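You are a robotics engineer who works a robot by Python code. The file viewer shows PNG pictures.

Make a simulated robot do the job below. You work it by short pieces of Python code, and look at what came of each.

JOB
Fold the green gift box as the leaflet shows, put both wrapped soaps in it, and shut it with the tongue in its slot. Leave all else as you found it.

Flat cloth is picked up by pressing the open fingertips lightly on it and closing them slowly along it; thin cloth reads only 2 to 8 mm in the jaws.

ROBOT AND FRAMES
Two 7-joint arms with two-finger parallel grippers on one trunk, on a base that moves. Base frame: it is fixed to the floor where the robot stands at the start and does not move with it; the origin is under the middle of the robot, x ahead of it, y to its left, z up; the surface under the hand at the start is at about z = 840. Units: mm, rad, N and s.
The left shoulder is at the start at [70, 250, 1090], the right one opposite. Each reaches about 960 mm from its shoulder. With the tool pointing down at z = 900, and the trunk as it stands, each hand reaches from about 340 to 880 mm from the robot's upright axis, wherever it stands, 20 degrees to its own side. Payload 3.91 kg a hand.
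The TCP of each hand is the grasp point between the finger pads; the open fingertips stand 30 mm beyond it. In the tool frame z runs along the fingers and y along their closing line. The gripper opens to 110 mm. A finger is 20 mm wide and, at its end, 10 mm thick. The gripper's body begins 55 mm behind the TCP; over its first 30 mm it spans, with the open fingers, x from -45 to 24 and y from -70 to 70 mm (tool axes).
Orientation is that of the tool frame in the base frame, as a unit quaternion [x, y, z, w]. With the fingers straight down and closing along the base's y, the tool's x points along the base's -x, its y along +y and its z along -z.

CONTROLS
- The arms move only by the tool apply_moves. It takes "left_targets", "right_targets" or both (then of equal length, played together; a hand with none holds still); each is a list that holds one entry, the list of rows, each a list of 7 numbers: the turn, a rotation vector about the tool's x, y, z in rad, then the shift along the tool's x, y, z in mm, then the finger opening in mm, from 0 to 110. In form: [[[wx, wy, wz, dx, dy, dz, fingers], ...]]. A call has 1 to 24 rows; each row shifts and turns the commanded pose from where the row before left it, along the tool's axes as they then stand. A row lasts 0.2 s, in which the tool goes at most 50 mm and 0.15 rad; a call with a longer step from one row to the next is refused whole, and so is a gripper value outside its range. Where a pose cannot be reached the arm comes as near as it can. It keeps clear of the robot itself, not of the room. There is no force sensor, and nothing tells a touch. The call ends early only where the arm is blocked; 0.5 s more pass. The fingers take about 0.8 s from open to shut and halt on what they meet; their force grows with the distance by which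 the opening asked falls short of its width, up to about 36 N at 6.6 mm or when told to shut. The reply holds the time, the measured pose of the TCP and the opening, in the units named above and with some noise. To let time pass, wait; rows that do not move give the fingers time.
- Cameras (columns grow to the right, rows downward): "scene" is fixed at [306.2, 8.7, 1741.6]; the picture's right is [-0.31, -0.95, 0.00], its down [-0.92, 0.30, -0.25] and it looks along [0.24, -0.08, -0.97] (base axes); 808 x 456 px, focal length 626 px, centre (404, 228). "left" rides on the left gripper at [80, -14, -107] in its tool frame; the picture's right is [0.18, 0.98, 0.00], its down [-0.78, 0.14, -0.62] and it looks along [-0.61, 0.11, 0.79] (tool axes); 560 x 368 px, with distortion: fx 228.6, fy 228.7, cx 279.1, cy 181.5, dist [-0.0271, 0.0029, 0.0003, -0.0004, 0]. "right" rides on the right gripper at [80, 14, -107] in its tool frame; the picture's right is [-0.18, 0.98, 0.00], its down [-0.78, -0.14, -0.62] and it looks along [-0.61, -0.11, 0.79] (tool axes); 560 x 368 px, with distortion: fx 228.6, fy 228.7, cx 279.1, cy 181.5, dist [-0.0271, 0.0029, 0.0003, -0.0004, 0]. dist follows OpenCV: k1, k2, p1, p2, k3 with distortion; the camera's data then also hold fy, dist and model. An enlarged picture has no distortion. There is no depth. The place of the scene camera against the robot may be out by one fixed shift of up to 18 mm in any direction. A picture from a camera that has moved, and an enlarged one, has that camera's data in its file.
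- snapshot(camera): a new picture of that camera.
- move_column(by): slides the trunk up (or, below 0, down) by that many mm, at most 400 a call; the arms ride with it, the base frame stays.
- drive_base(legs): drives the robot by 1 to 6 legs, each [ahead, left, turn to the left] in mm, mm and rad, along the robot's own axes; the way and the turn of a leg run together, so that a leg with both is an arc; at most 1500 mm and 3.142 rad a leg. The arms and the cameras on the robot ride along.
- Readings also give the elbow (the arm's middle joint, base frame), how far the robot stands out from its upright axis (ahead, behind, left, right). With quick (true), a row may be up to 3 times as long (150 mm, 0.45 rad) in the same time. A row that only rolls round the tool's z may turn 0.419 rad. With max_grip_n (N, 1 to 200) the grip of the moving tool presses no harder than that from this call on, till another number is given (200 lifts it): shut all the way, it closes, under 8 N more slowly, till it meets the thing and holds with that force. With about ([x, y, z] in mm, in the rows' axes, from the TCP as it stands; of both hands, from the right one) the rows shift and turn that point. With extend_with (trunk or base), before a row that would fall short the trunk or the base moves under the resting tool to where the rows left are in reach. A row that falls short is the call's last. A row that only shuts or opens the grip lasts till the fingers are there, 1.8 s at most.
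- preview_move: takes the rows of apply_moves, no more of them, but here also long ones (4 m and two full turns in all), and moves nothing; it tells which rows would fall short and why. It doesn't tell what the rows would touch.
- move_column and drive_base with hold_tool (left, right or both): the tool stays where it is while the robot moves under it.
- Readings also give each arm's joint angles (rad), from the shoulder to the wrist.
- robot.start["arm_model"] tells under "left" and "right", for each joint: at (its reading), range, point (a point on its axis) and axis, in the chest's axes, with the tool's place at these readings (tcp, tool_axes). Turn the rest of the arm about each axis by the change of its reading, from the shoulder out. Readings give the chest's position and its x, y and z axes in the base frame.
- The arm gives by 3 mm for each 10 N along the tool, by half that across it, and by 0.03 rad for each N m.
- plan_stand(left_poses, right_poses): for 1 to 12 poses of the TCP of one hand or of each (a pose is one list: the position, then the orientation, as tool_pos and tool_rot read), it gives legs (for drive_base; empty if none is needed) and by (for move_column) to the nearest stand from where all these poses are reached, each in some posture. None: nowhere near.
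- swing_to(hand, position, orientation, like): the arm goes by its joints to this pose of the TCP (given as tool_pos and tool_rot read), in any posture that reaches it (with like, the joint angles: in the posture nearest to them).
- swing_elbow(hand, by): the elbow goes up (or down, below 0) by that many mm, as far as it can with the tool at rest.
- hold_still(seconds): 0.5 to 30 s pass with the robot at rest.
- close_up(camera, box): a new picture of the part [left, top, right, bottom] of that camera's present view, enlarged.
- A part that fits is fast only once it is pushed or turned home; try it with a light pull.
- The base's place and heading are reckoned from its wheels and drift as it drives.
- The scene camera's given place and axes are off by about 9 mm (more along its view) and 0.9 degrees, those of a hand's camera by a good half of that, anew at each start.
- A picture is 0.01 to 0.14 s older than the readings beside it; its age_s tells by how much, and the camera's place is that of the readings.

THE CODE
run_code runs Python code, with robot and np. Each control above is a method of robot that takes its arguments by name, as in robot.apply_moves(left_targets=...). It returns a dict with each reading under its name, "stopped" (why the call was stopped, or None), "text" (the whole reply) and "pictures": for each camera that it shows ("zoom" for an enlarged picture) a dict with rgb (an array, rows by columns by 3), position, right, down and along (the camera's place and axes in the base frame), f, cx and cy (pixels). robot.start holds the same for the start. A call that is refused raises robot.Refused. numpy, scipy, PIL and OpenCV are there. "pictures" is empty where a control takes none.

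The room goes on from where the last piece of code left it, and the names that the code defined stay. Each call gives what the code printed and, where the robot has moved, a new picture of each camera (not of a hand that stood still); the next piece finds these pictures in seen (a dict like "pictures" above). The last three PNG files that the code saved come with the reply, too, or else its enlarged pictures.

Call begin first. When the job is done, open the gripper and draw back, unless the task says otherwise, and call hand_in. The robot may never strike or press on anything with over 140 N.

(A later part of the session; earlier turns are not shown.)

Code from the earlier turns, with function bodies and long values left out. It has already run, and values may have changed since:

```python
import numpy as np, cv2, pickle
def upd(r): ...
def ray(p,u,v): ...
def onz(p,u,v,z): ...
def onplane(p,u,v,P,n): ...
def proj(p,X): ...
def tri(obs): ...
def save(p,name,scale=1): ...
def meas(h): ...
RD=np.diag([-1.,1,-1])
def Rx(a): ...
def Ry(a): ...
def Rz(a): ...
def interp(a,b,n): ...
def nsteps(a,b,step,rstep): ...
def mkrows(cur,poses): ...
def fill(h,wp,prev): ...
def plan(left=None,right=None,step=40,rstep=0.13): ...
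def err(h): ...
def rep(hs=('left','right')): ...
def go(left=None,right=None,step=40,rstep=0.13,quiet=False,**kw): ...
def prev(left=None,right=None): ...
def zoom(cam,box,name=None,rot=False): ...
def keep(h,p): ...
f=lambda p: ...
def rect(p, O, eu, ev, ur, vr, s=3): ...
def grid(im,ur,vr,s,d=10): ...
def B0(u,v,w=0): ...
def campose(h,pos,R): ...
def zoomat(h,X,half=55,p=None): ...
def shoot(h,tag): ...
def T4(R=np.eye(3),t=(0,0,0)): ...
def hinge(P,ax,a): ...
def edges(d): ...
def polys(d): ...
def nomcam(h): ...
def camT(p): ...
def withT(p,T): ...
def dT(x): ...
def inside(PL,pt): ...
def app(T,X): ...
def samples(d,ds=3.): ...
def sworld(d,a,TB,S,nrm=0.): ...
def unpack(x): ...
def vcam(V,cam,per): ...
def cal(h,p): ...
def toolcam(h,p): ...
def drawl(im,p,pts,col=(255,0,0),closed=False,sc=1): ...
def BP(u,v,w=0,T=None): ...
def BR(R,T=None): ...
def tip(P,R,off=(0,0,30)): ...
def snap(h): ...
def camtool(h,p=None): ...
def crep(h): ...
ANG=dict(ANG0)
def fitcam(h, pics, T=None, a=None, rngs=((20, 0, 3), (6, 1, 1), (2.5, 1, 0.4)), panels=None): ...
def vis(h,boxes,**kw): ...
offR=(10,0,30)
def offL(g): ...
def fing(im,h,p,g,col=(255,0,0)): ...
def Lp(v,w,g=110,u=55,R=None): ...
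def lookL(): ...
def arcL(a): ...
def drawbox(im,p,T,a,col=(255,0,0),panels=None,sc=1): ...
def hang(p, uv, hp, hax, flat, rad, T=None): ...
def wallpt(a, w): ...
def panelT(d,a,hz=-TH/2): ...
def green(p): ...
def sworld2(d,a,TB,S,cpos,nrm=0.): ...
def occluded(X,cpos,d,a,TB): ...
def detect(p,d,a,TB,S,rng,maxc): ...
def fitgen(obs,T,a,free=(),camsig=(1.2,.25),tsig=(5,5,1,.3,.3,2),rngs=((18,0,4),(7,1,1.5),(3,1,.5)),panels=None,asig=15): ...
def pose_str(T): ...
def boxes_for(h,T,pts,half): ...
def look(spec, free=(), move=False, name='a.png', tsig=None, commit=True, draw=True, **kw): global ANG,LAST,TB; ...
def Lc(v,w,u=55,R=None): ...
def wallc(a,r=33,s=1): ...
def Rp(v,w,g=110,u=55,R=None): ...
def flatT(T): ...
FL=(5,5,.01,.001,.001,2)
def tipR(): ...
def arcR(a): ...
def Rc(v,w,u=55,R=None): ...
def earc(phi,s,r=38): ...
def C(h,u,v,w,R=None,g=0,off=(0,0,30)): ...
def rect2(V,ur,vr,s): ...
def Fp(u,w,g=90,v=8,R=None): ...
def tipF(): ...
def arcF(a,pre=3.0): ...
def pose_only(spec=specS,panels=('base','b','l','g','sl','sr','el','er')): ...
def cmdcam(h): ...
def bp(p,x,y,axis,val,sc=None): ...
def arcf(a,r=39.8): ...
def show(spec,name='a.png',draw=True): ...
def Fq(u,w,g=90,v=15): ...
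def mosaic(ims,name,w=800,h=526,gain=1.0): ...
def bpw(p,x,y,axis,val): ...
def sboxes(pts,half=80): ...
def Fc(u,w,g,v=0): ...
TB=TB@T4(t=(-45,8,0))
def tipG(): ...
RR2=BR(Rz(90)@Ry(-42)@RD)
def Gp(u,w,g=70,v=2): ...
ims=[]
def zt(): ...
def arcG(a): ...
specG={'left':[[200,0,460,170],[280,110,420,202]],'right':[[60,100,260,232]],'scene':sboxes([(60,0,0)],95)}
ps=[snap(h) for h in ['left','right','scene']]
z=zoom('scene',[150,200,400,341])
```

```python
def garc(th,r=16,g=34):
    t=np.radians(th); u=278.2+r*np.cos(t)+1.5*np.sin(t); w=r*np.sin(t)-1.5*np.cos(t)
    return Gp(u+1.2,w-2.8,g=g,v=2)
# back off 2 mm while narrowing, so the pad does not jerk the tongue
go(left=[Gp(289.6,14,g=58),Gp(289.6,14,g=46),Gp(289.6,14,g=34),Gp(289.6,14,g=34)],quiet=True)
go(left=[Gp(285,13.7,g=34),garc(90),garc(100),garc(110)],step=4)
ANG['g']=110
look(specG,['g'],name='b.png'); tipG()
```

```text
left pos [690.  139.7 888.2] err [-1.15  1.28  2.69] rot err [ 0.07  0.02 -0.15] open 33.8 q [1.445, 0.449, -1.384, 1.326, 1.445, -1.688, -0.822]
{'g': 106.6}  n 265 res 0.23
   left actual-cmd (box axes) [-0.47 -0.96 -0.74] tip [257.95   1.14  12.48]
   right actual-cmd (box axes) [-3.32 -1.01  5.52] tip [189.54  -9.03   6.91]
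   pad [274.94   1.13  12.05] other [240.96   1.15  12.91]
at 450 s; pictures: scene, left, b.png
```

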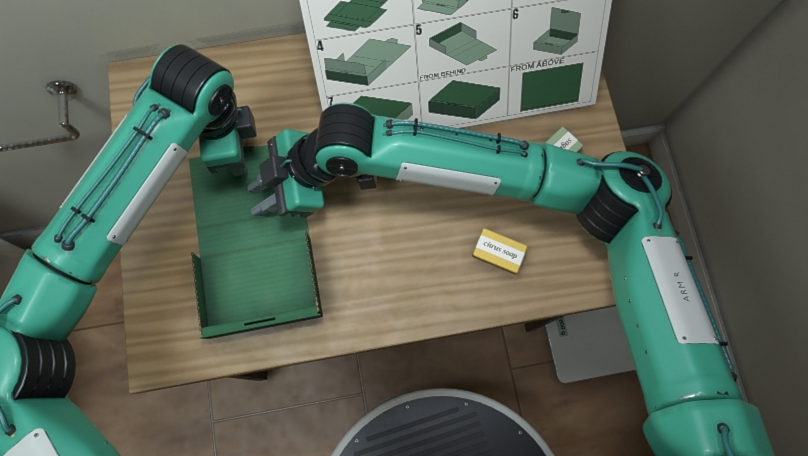

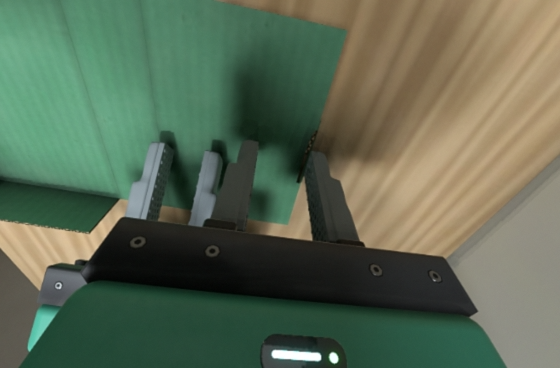

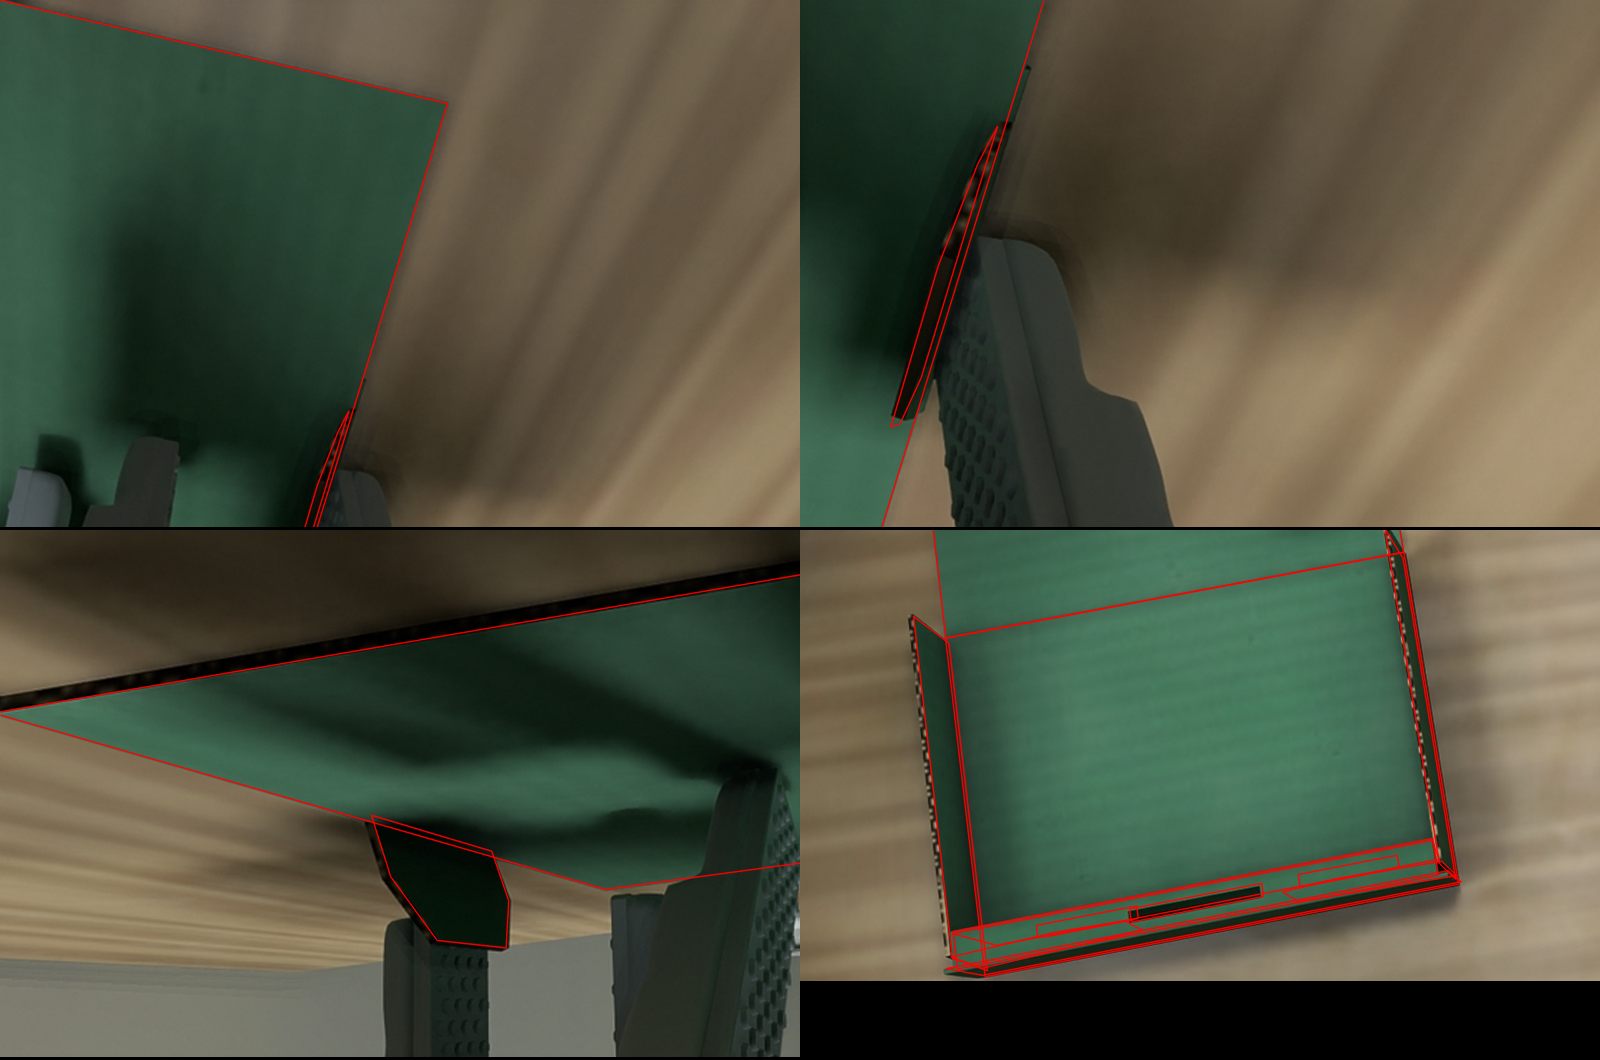

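```python
go(left=[garc(118),garc(127)],step=4)
ANG['g']=124
look(specG,['g'],name='b.png'); tipG()
go(left=[garc(110),garc(90),Gp(290,13.5,g=34)],step=8)
ANG['g']=88
look(specG,['g'],name='c.png'); tipG()
```

```text
left pos [685.7 137.9 885.9] err [-1.11 -1.02  2.26] rot err [0.07 0.02 0.01] open 33.8 q [1.44, 0.454, -1.386, 1.346, 1.443, -1.686, -0.808]
{'g': 123.2}  n 267 res 0.25
   left actual-cmd (box axes) [-1.2 -2.1  1.5] tip [252.97  -0.1   12.85]
   right actual-cmd (box axes) [-3.45 -1.39  5.79] tip [189.28  -9.38   7.21]
   pad [269.97  -0.11  12.49] other [235.98  -0.08  13.21]
left pos [706.1 136.7 889.1] err [ 0.38 -0.06  2.84] rot err [-0.01  0.11 -0.15] open 33.7 q [1.457, 0.417, -1.4, 1.257, 1.45, -1.677, -0.859]
{'g': 79.5}  n 264 res 0.22
   left actual-cmd (box axes) [-0.7  -0.99  2.24] tip [272.19   0.96  16.21]
   right actual-cmd (box axes) [-3.32 -0.59  5.25] tip [189.61  -8.6    6.64]
   pad [289.19   0.95  15.68] other [255.2    0.98  16.75]
at 452 s; pictures: scene, left, b.png, c.png
```

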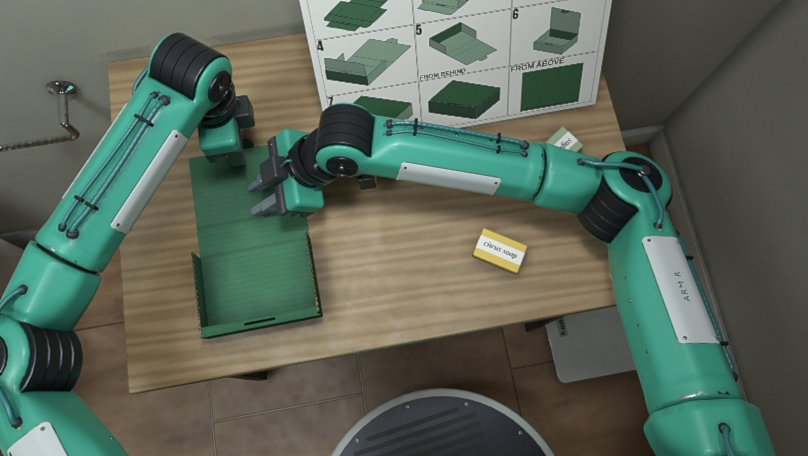

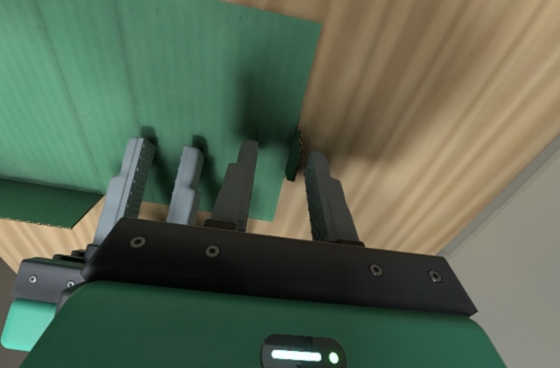

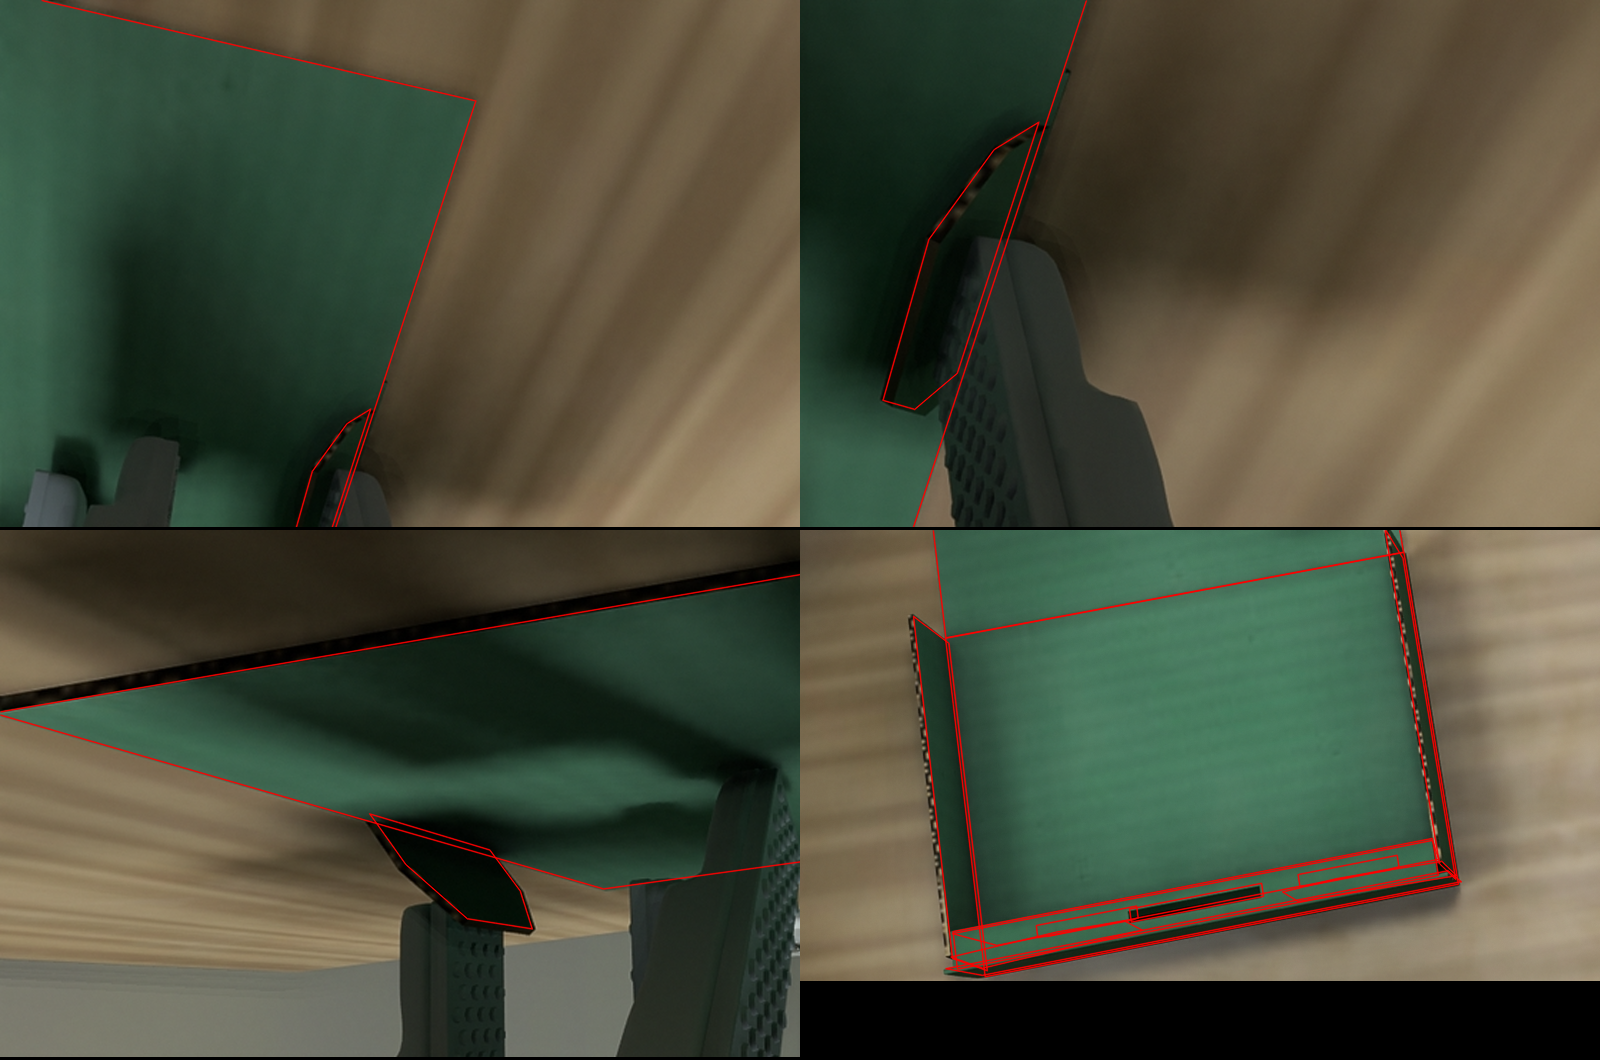

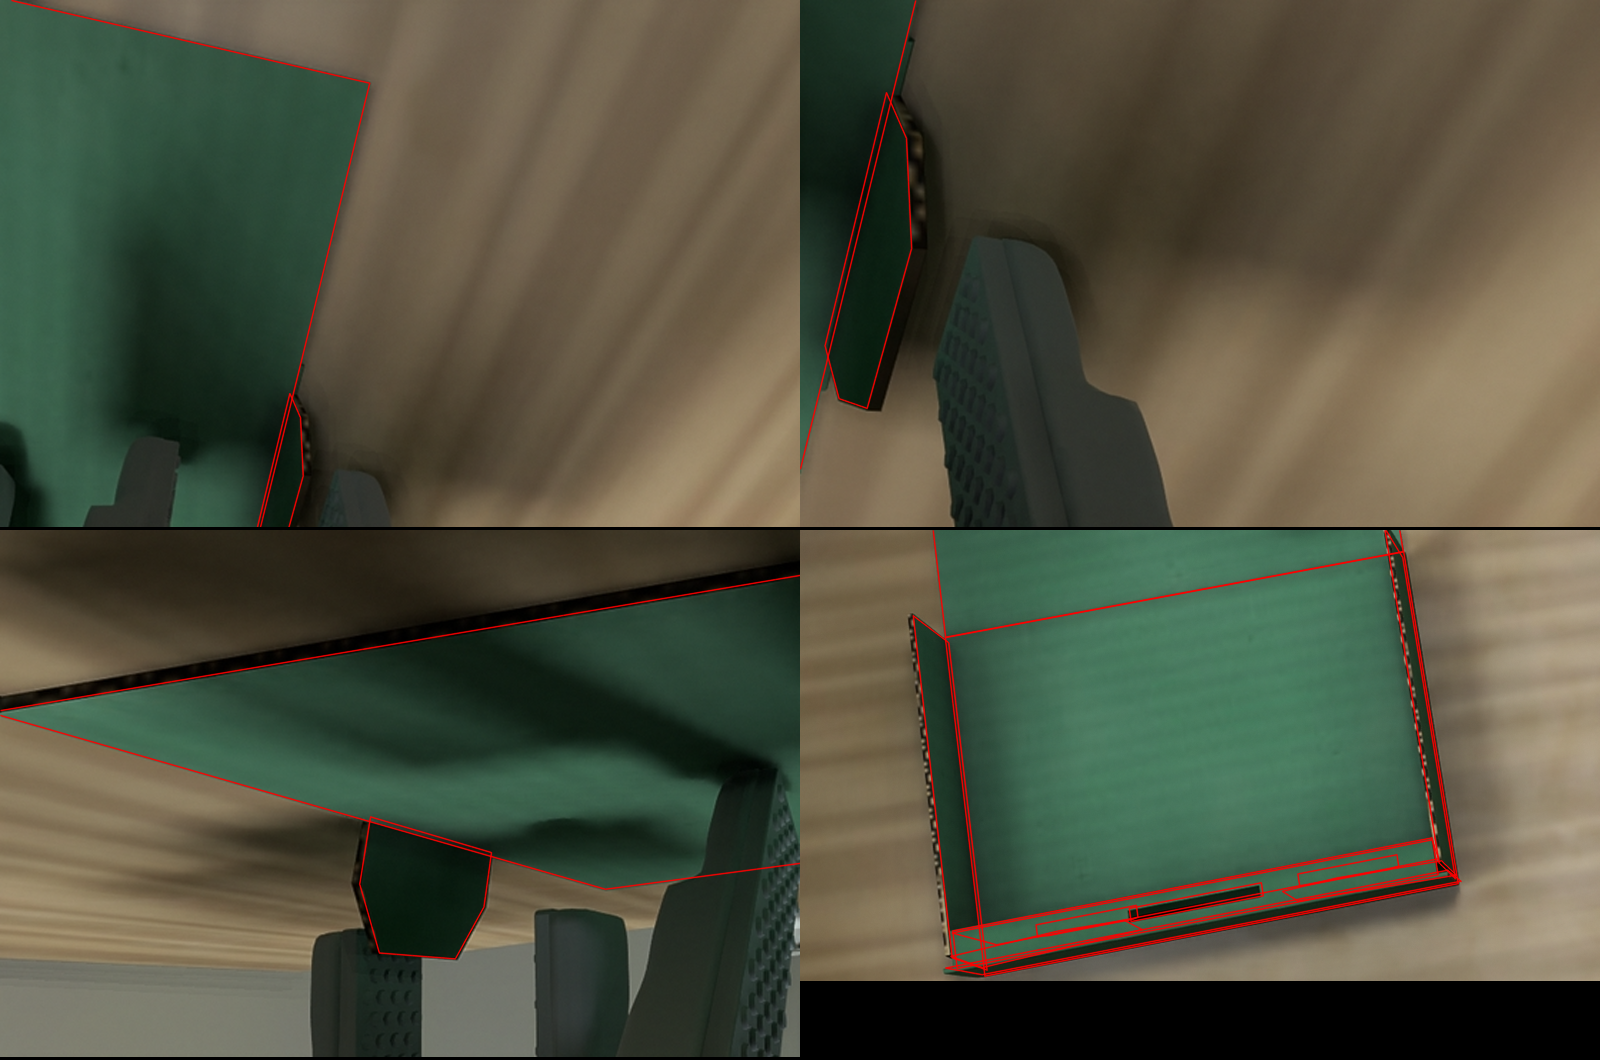

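```python
go(left=[garc(90),garc(110),garc(125),garc(134),garc(142)],step=8)
ANG['g']=138
look(specG,['g'],name='b.png'); tipG()
go(left=[garc(125),garc(110),garc(90),Gp(290,13.5,g=34)],step=8)
ANG['g']=90
look(specG,['g'],name='c.png'); tipG()
```

```text
left pos [682.9 139.5 884. ] err [-0.68  0.21  3.01] rot err [0.07 0.02 0.01] open 34.0 q [1.44, 0.461, -1.395, 1.356, 1.447, -1.677, -0.803]
{'g': 134.7}  n 268 res 0.27
   left actual-cmd (box axes) [-0.77 -1.42  2.31] tip [250.18   0.6   11.01]
   right actual-cmd (box axes) [-3.5  -1.1   5.65] tip [189.29  -9.1    7.07]
   pad [267.17   0.6   10.67] other [233.18   0.6   11.36]
left pos [704.7 137.6 887.2] err [-1.02  0.84  0.94] rot err [-0.01  0.11 -0.15] open 33.9 q [1.452, 0.415, -1.391, 1.258, 1.443, -1.681, -0.859]
{'g': 88.1}  n 264 res 0.22
   left actual-cmd (box axes) [-0.99 -1.73  1.85] tip [271.92   0.21  15.83]
   right actual-cmd (box axes) [-3.12 -0.4   5.2 ] tip [189.78  -8.41   6.59]
   pad [288.91   0.2   15.3 ] other [254.93   0.23  16.35]
at 455 s; pictures: scene, b.png, c.png
```

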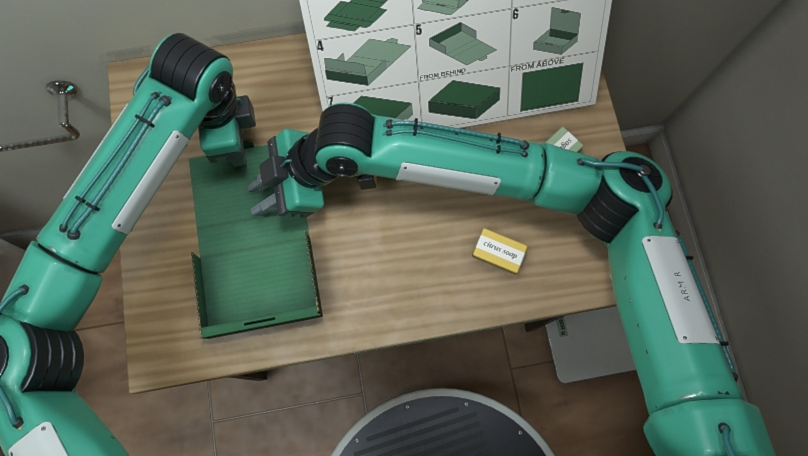

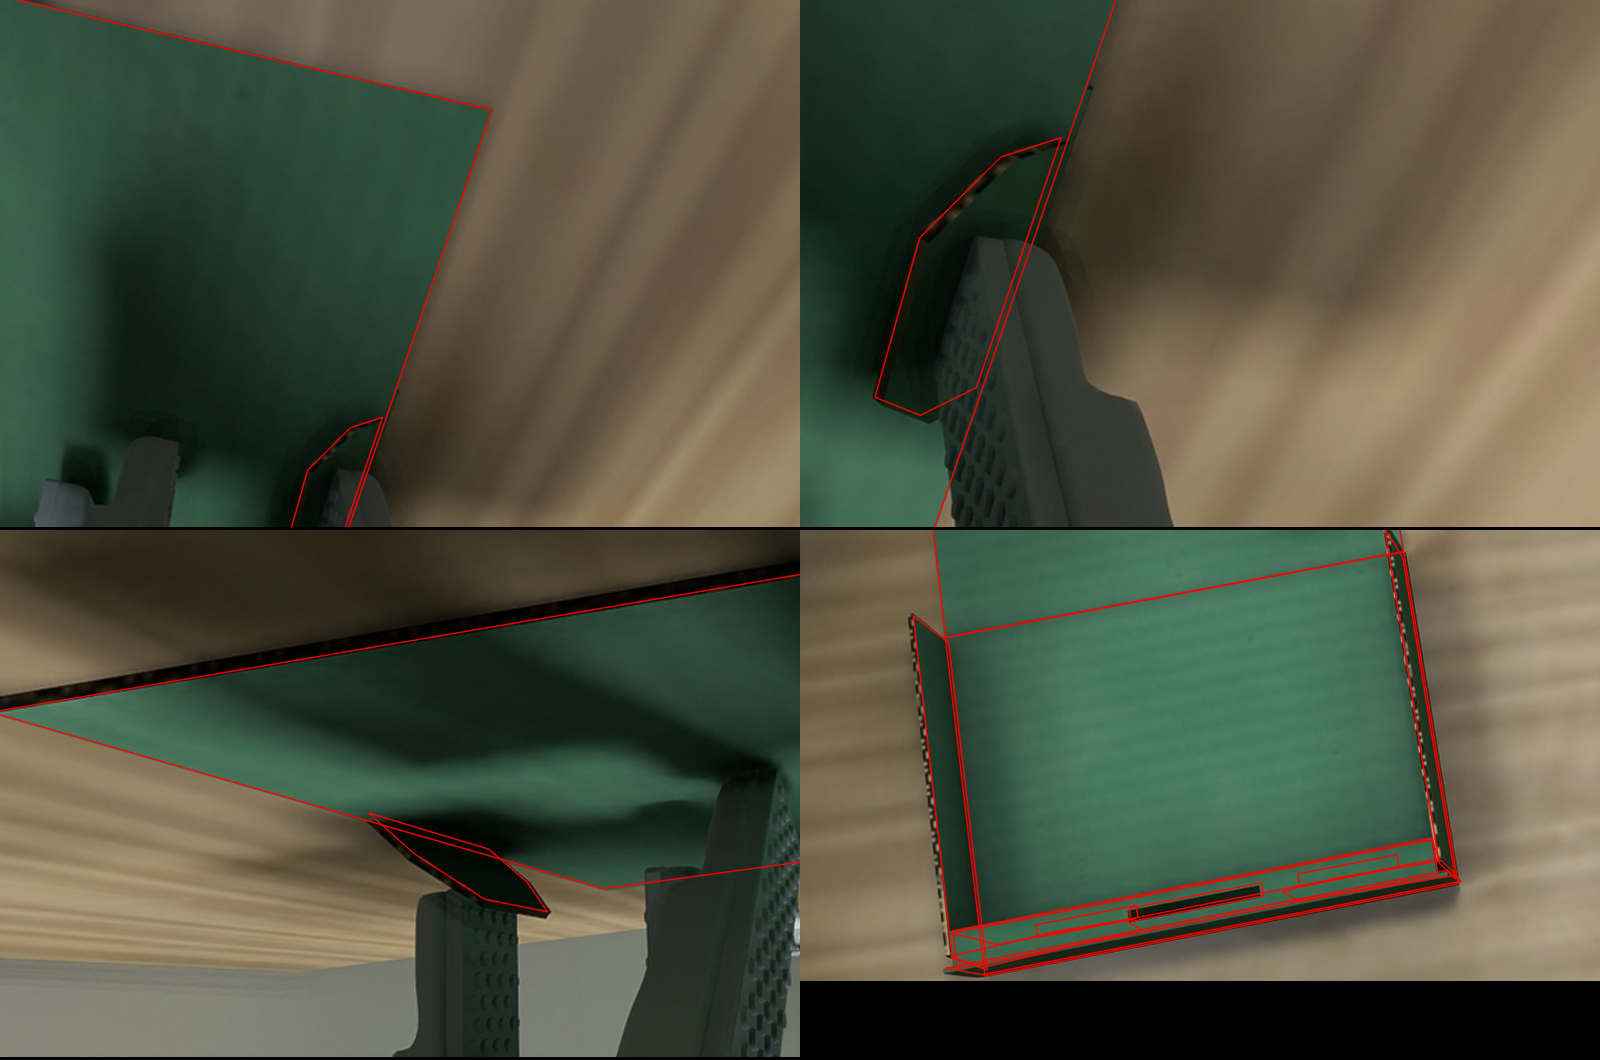

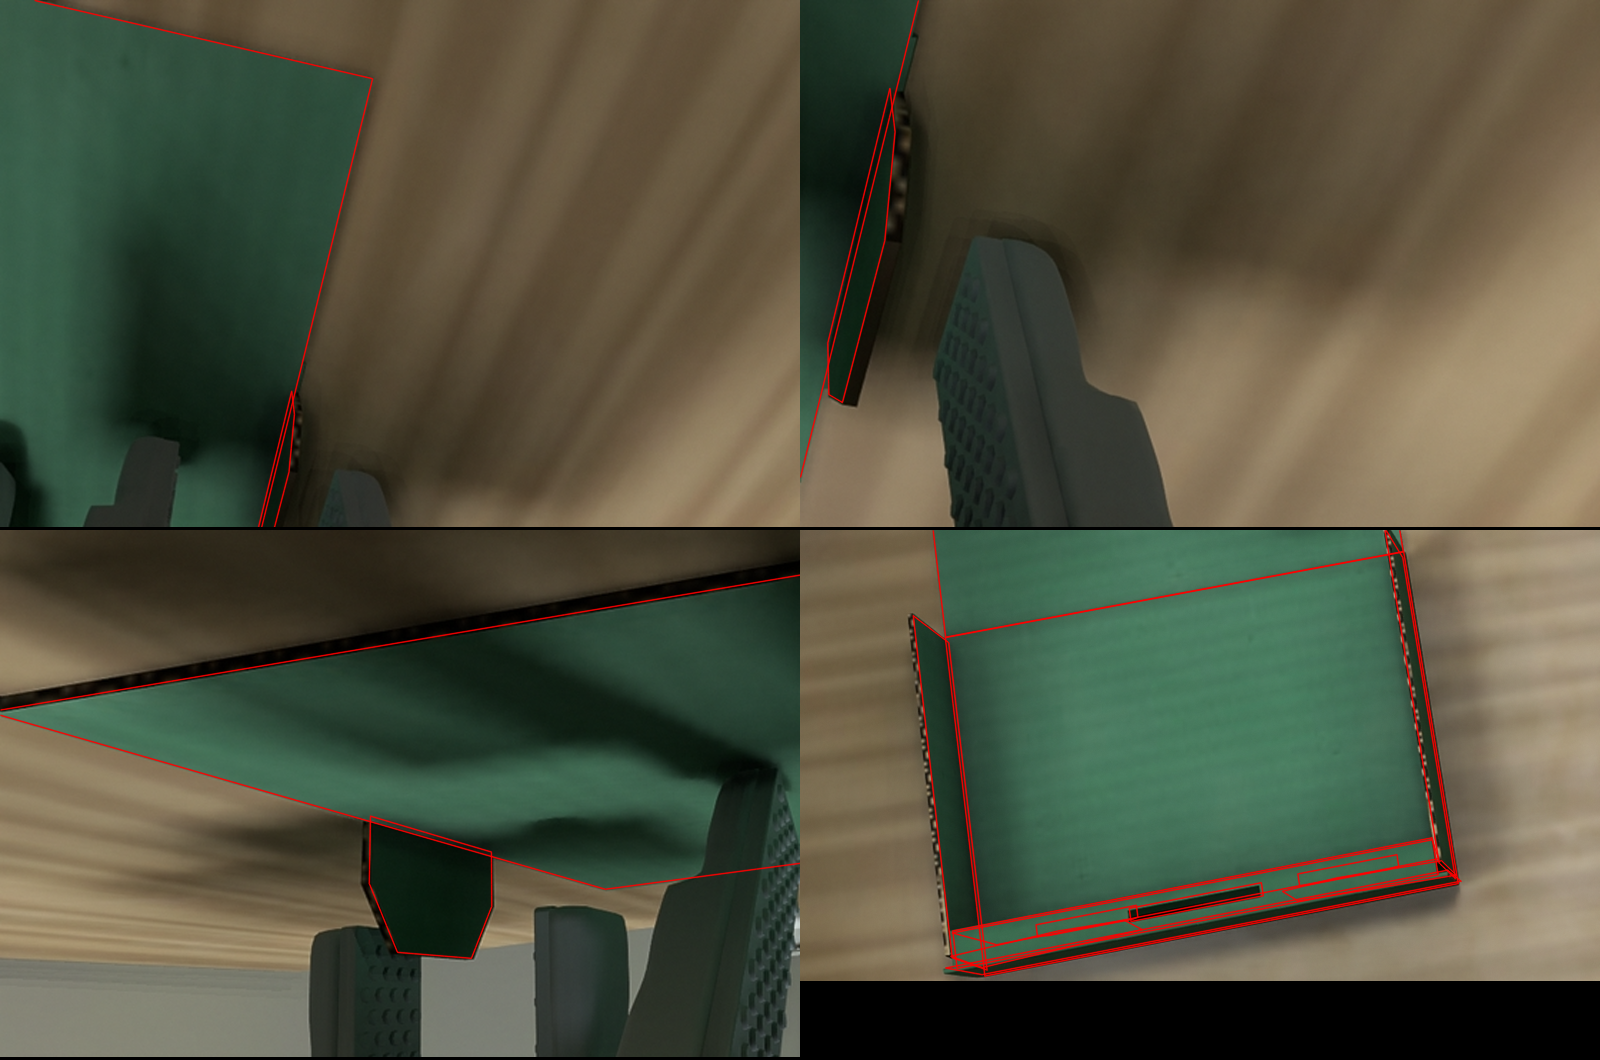

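```python
RH=BR(Rz(90-25)@Ry(-35)@RD)
print(TB[:3,:3].T@RH)
def Hd(u,v,w,R=None,g=0): 
    R=RH if R is None else R
    return (tip(BP(u,v,w),R,offR),R,g)
tl=35
R0=Ry(1.6)@Rx(-tl)@Rz(-90)@RD
def Lid(beta,dr=0,g=0,extra=0,dw=0,off=(-1,-1.3,2)):
    P0=np.array([279.3-dr,-6,9.0+dw]); H=np.array([120.1,0,0])
    Q=Ry(-beta); P=H+Q@(P0-H)-np.array(off)
    R=BR(Ry(-beta-extra)@R0)
    return (tip(BP(*P),R),R,g)
prev(left=[Gp(290,50,g=34),Lid(0,g=20,dw=30),Lid(0,g=20)]+[Lid(b) for b in range(7,106,7)])
prev(right=[Hd(192,-16,15,RR2,26),Hd(150,-30,75,RR2,0),Hd(48,-32,75),Hd(48,-32,0)])
```

```text
[[-0.35 -0.91  0.24]
 [-0.74  0.42  0.52]
 [-0.57 -0.   -0.82]]
every row is in reach
every row is in reach
at 455 s; pictures: scene
```

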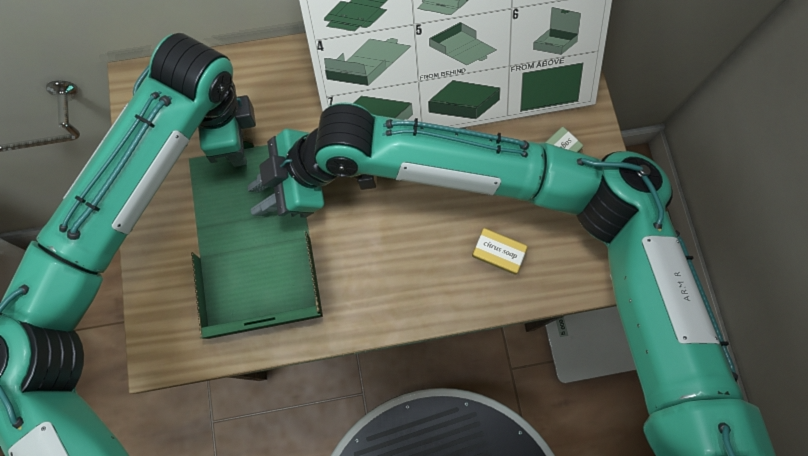

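```python
go(right=[Hd(192,-16,15,RR2,26)],left=[Gp(290,30,g=34)],quiet=True)
go(right=[Hd(170,-26,75,RR2,0),Hd(50,-32,75),Hd(50,-32,12)],left=[Gp(290,50,g=34),Lid(0,g=24,dw=40),Lid(0,g=24,dw=40)])
go(left=[Lid(0,g=24,dw=24)])
ps=[snap(h) for h in ['left','right']]
mosaic([ps[0]['rgb'],ps[1]['rgb']],'a.png')
sp={'left':[[200,0,460,170],[230,110,370,202]],'right':[[100,60,460,296]],'scene':specG['scene']}
look(sp,['g'],move=True,tsig=FL,name='b.png')
```

```text
left pos [713.5 147.8 915.9] err [-0.51  1.4   2.04] rot err [ 0.04 -0.01 -0.03] open 23.7 q [1.304, 0.539, -1.121, 1.215, 1.787, -1.497, -1.052]
right pos [474.2 119.3 884.5] err [-0.56 -1.37 -0.1 ] rot err [-0.01 -0.05 -0.27] open 0.1 q [1.276, 0.272, -1.426, 2.026, 0.944, -1.278, 0.717]
left pos [714.3 146.5 901.2] err [0.29 0.1  3.34] rot err [ 0.04 -0.01 -0.03] open 23.7 q [1.283, 0.536, -1.122, 1.204, 1.777, -1.484, -1.068]
{'g': 88.5} pos [433.89 166.38 842.29] yaw -6.48 pitch -0.00 roll 0.00 n 319 res 0.22
   left actual-cmd (box axes) [ 0.55 -0.2   2.7 ] tip [280.34  -5.56  33.65]
   right actual-cmd (box axes) [-1.56 -1.13  0.67] tip [ 51.38 -26.3   18.4 ]
at 459 s; pictures: scene, right, left, a.png, b.png
```

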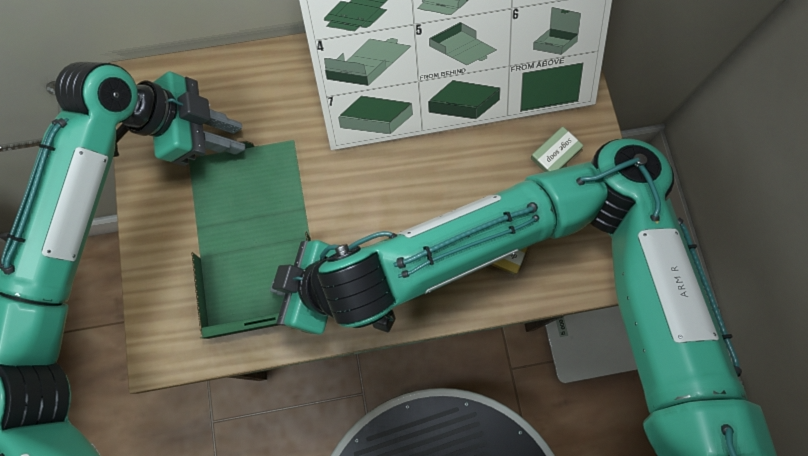

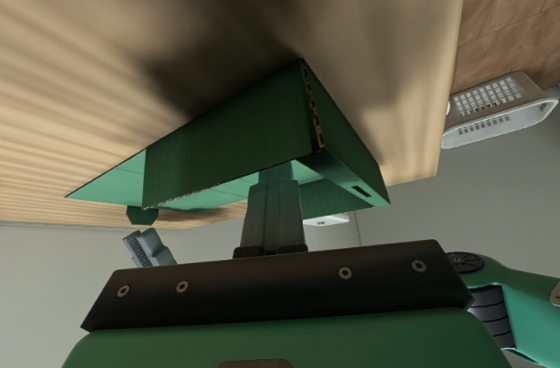

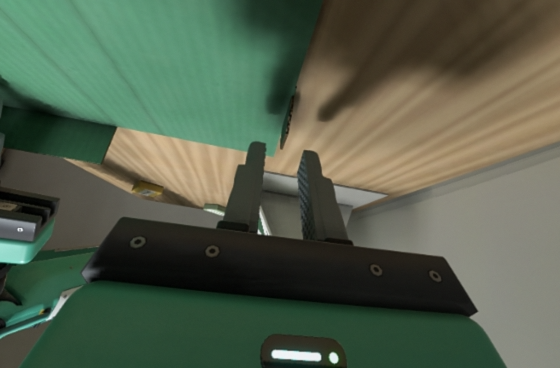

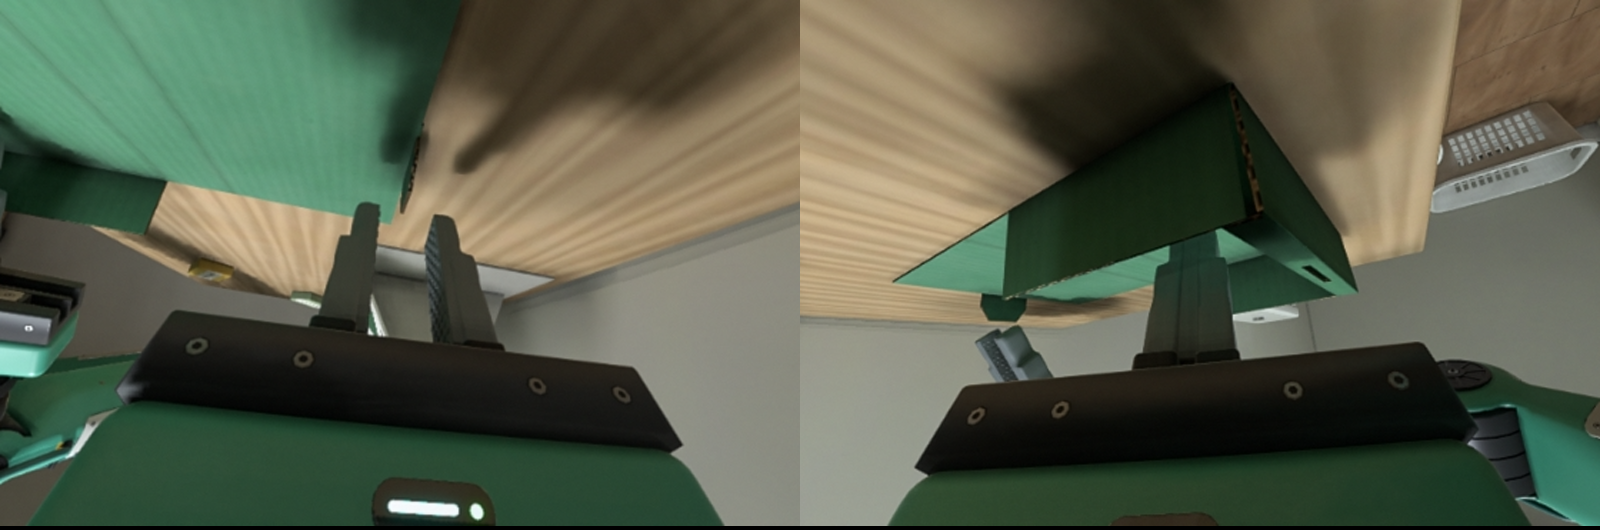

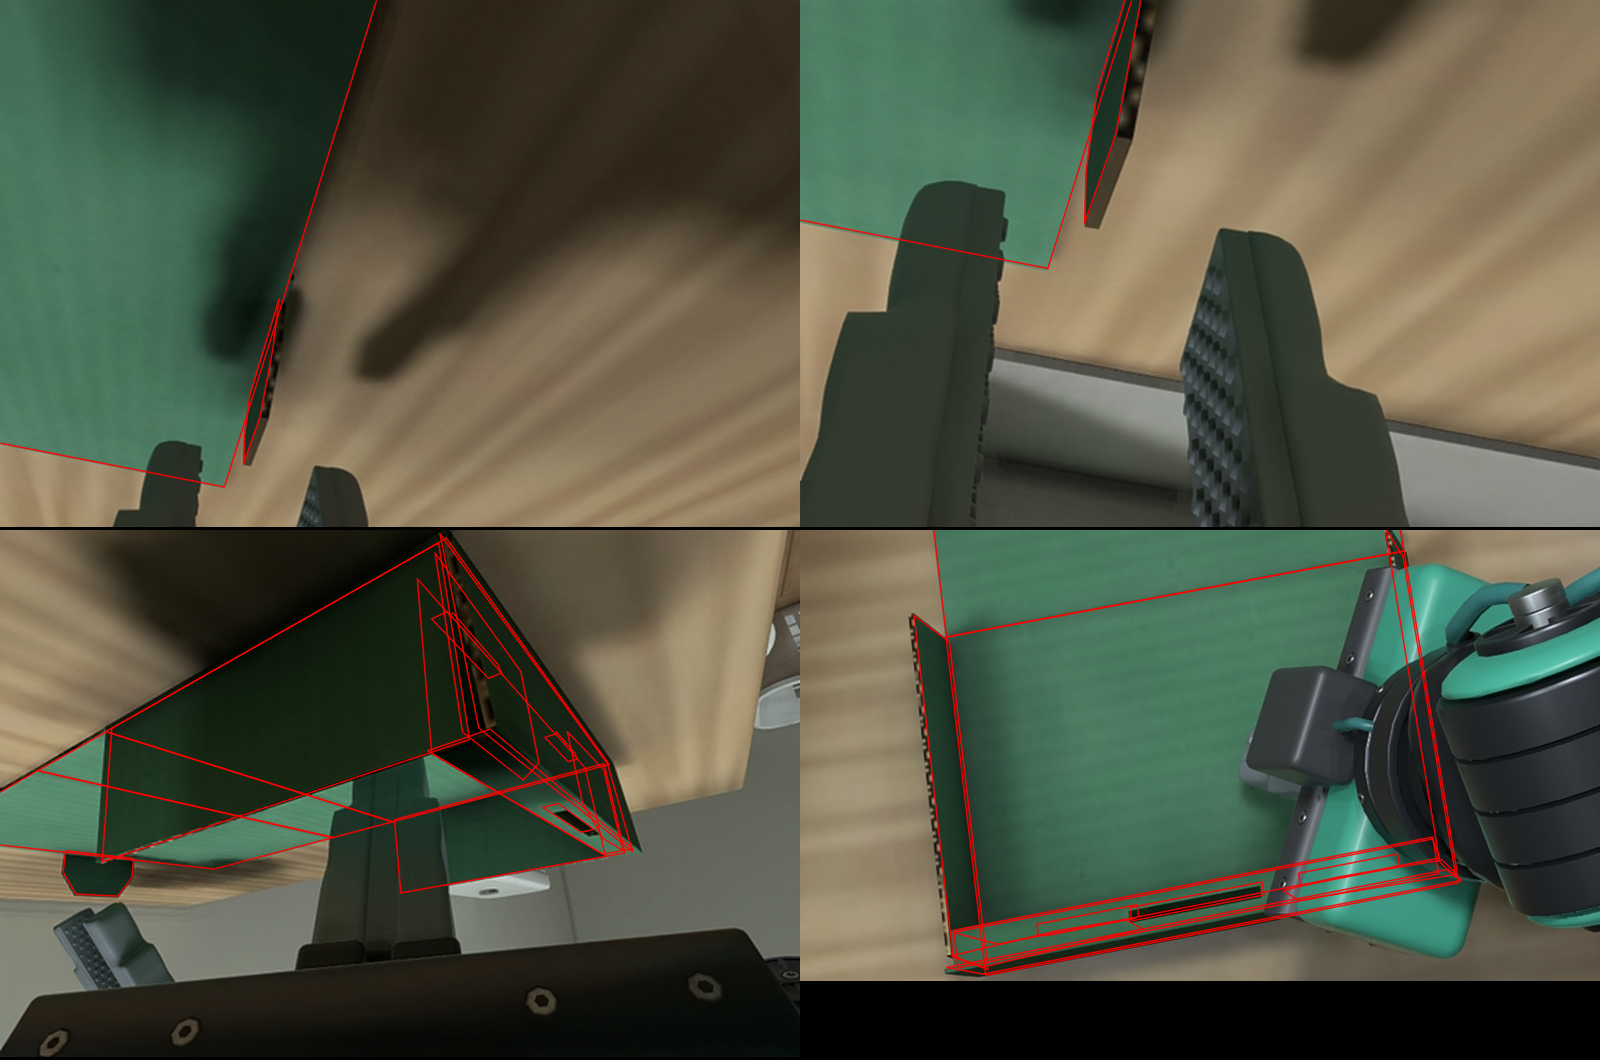

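```python
oL=(0.3,-0.4,2.5)
go(left=[Lid(0,g=16,dw=10,off=oL),Lid(0,g=12,off=oL)],step=10,quiet=True)
go(left=[Lid(0,g=6,off=oL),Lid(0,g=0,off=oL),Lid(0,g=0,off=oL),Lid(0,g=0,off=oL)],max_grip_n=18)
go(right=[Hd(50,-32,2),Hd(50,-32,-4.5)],step=5)
look(sp,['g'],move=True,tsig=FL,name=None)
go(left=[Lid(b,dr=min(1.3,b/15),off=oL) for b in (4,8,13,18,24,30)],step=20)
ANG['b']=22;ANG['l']=11;ANG['g']=86
sp={'left':[[0,0,400,263]],'right':[[20,60,380,296]],'scene':sboxes([(140,0,30)],110)}
look(sp,['b','l','g'],move=True,tsig=FL,name='b.png')
```

```text
left pos [712.8 145.6 874.9] err [-0.29 -0.74  1.54] rot err [ 0.06  0.46 -0.2 ] open 0.8 q [1.246, 0.534, -1.122, 1.199, 1.763, -1.459, -1.091]
right pos [473.2 120.  872.8] err [-2.04 -1.26  4.7 ] rot err [ 0.36 -0.26 -0.21] open 0.1 q [1.253, 0.274, -1.442, 2.023, 0.911, -1.26, 0.717]
{'g': 89.2} pos [433.66 166.37 842.29] yaw -6.44 pitch -0.00 roll 0.00 n 227 res 0.27
   left actual-cmd (box axes) [-0.23 -0.46  1.2 ] tip [278.8   -6.19   7.68]
   right actual-cmd (box axes) [-2.32  0.26  4.47] tip [ 51.35 -24.21   5.78]
left pos [672.3 151.1 949.7] err [-1.5   0.16  1.54] rot err [ 0.08  0.38 -0.15] open 0.8 q [1.201, 0.771, -1.051, 1.7, 1.536, -1.112, -1.037]
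{'b': 16.6, 'l': 19.9, 'g': 86.0} pos [432.92 166.81 842.29] yaw -6.59 pitch -0.00 roll 0.00 n 335 res 0.15
   left actual-cmd (box axes) [-1.9  -0.37  3.73] tip [250.88  -5.77  88.02]
   right actual-cmd (box axes) [-2.83 -0.85  4.26] tip [ 51.66 -25.42   5.62]
at 465 s; pictures: scene, right, left, b.png
```

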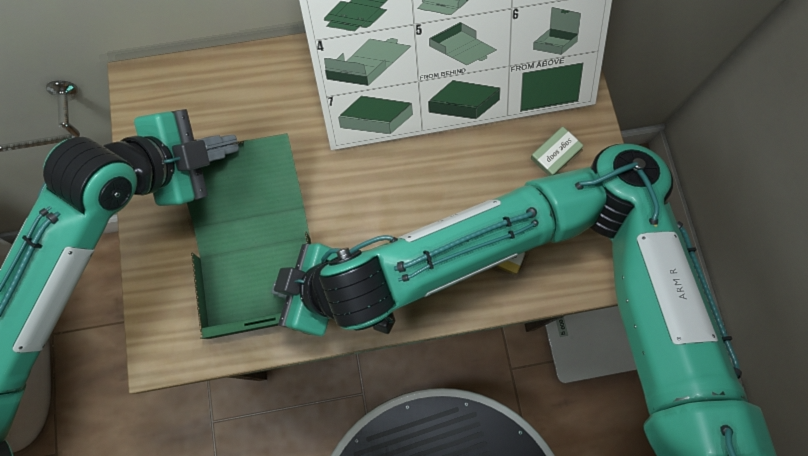

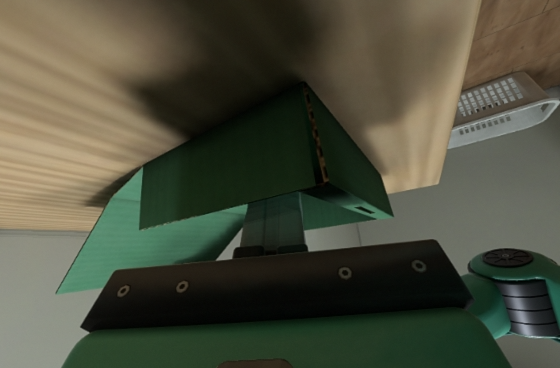

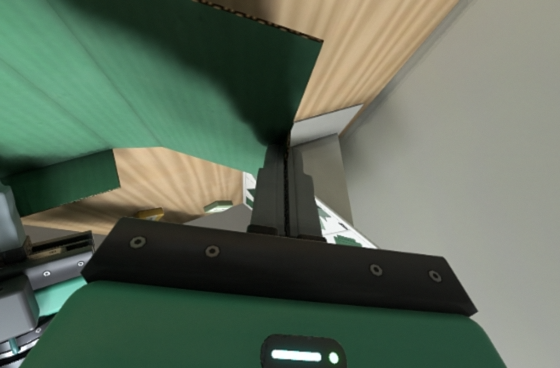

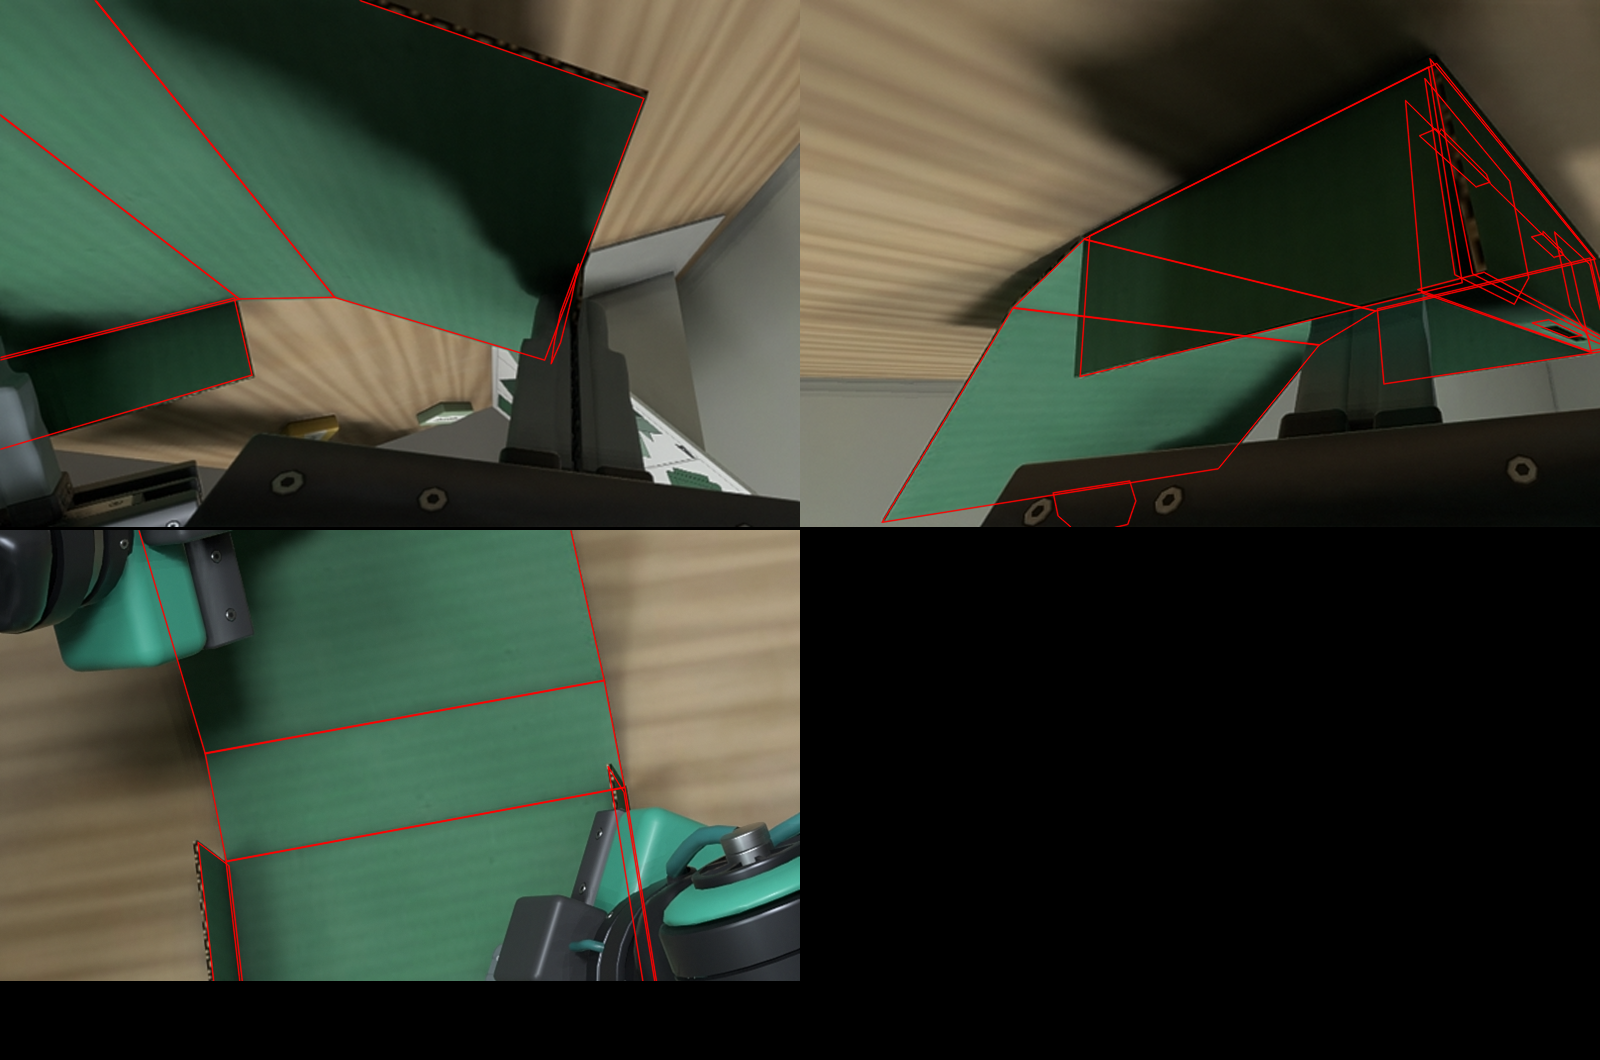

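```python
go(left=[Lid(b,dr=0.2,off=oL,extra=2) for b in (33,39,46,53,60)],step=25)
ANG['b']=51;ANG['l']=13;ANG['g']=86
sp={'left':[[0,0,400,263]],'right':[[20,60,380,296]],'scene':sboxes([(120,0,30)],110)}
look(sp,['b','l'],move=True,tsig=FL,name='b.png')
```

```text
left pos [603.3 159.1 994.1] err [ 0.03  0.28 -0.03] rot err [-0.07  0.03  0.09] open 0.8 q [1.019, 0.993, -0.956, 2.129, 1.07, -0.719, -0.918]
{'b': 42.0, 'l': 24.1} pos [434.87 167.27 842.3 ] yaw -6.47 pitch -0.00 roll 0.00 n 253 res 0.23
   left actual-cmd (box axes) [ 2.58  0.34 -1.16] tip [192.11  -6.4  138.48]
   right actual-cmd (box axes) [-2.96 -1.06  4.26] tip [ 49.36 -26.44   5.56]
at 466 s; pictures: scene, left, b.png
```

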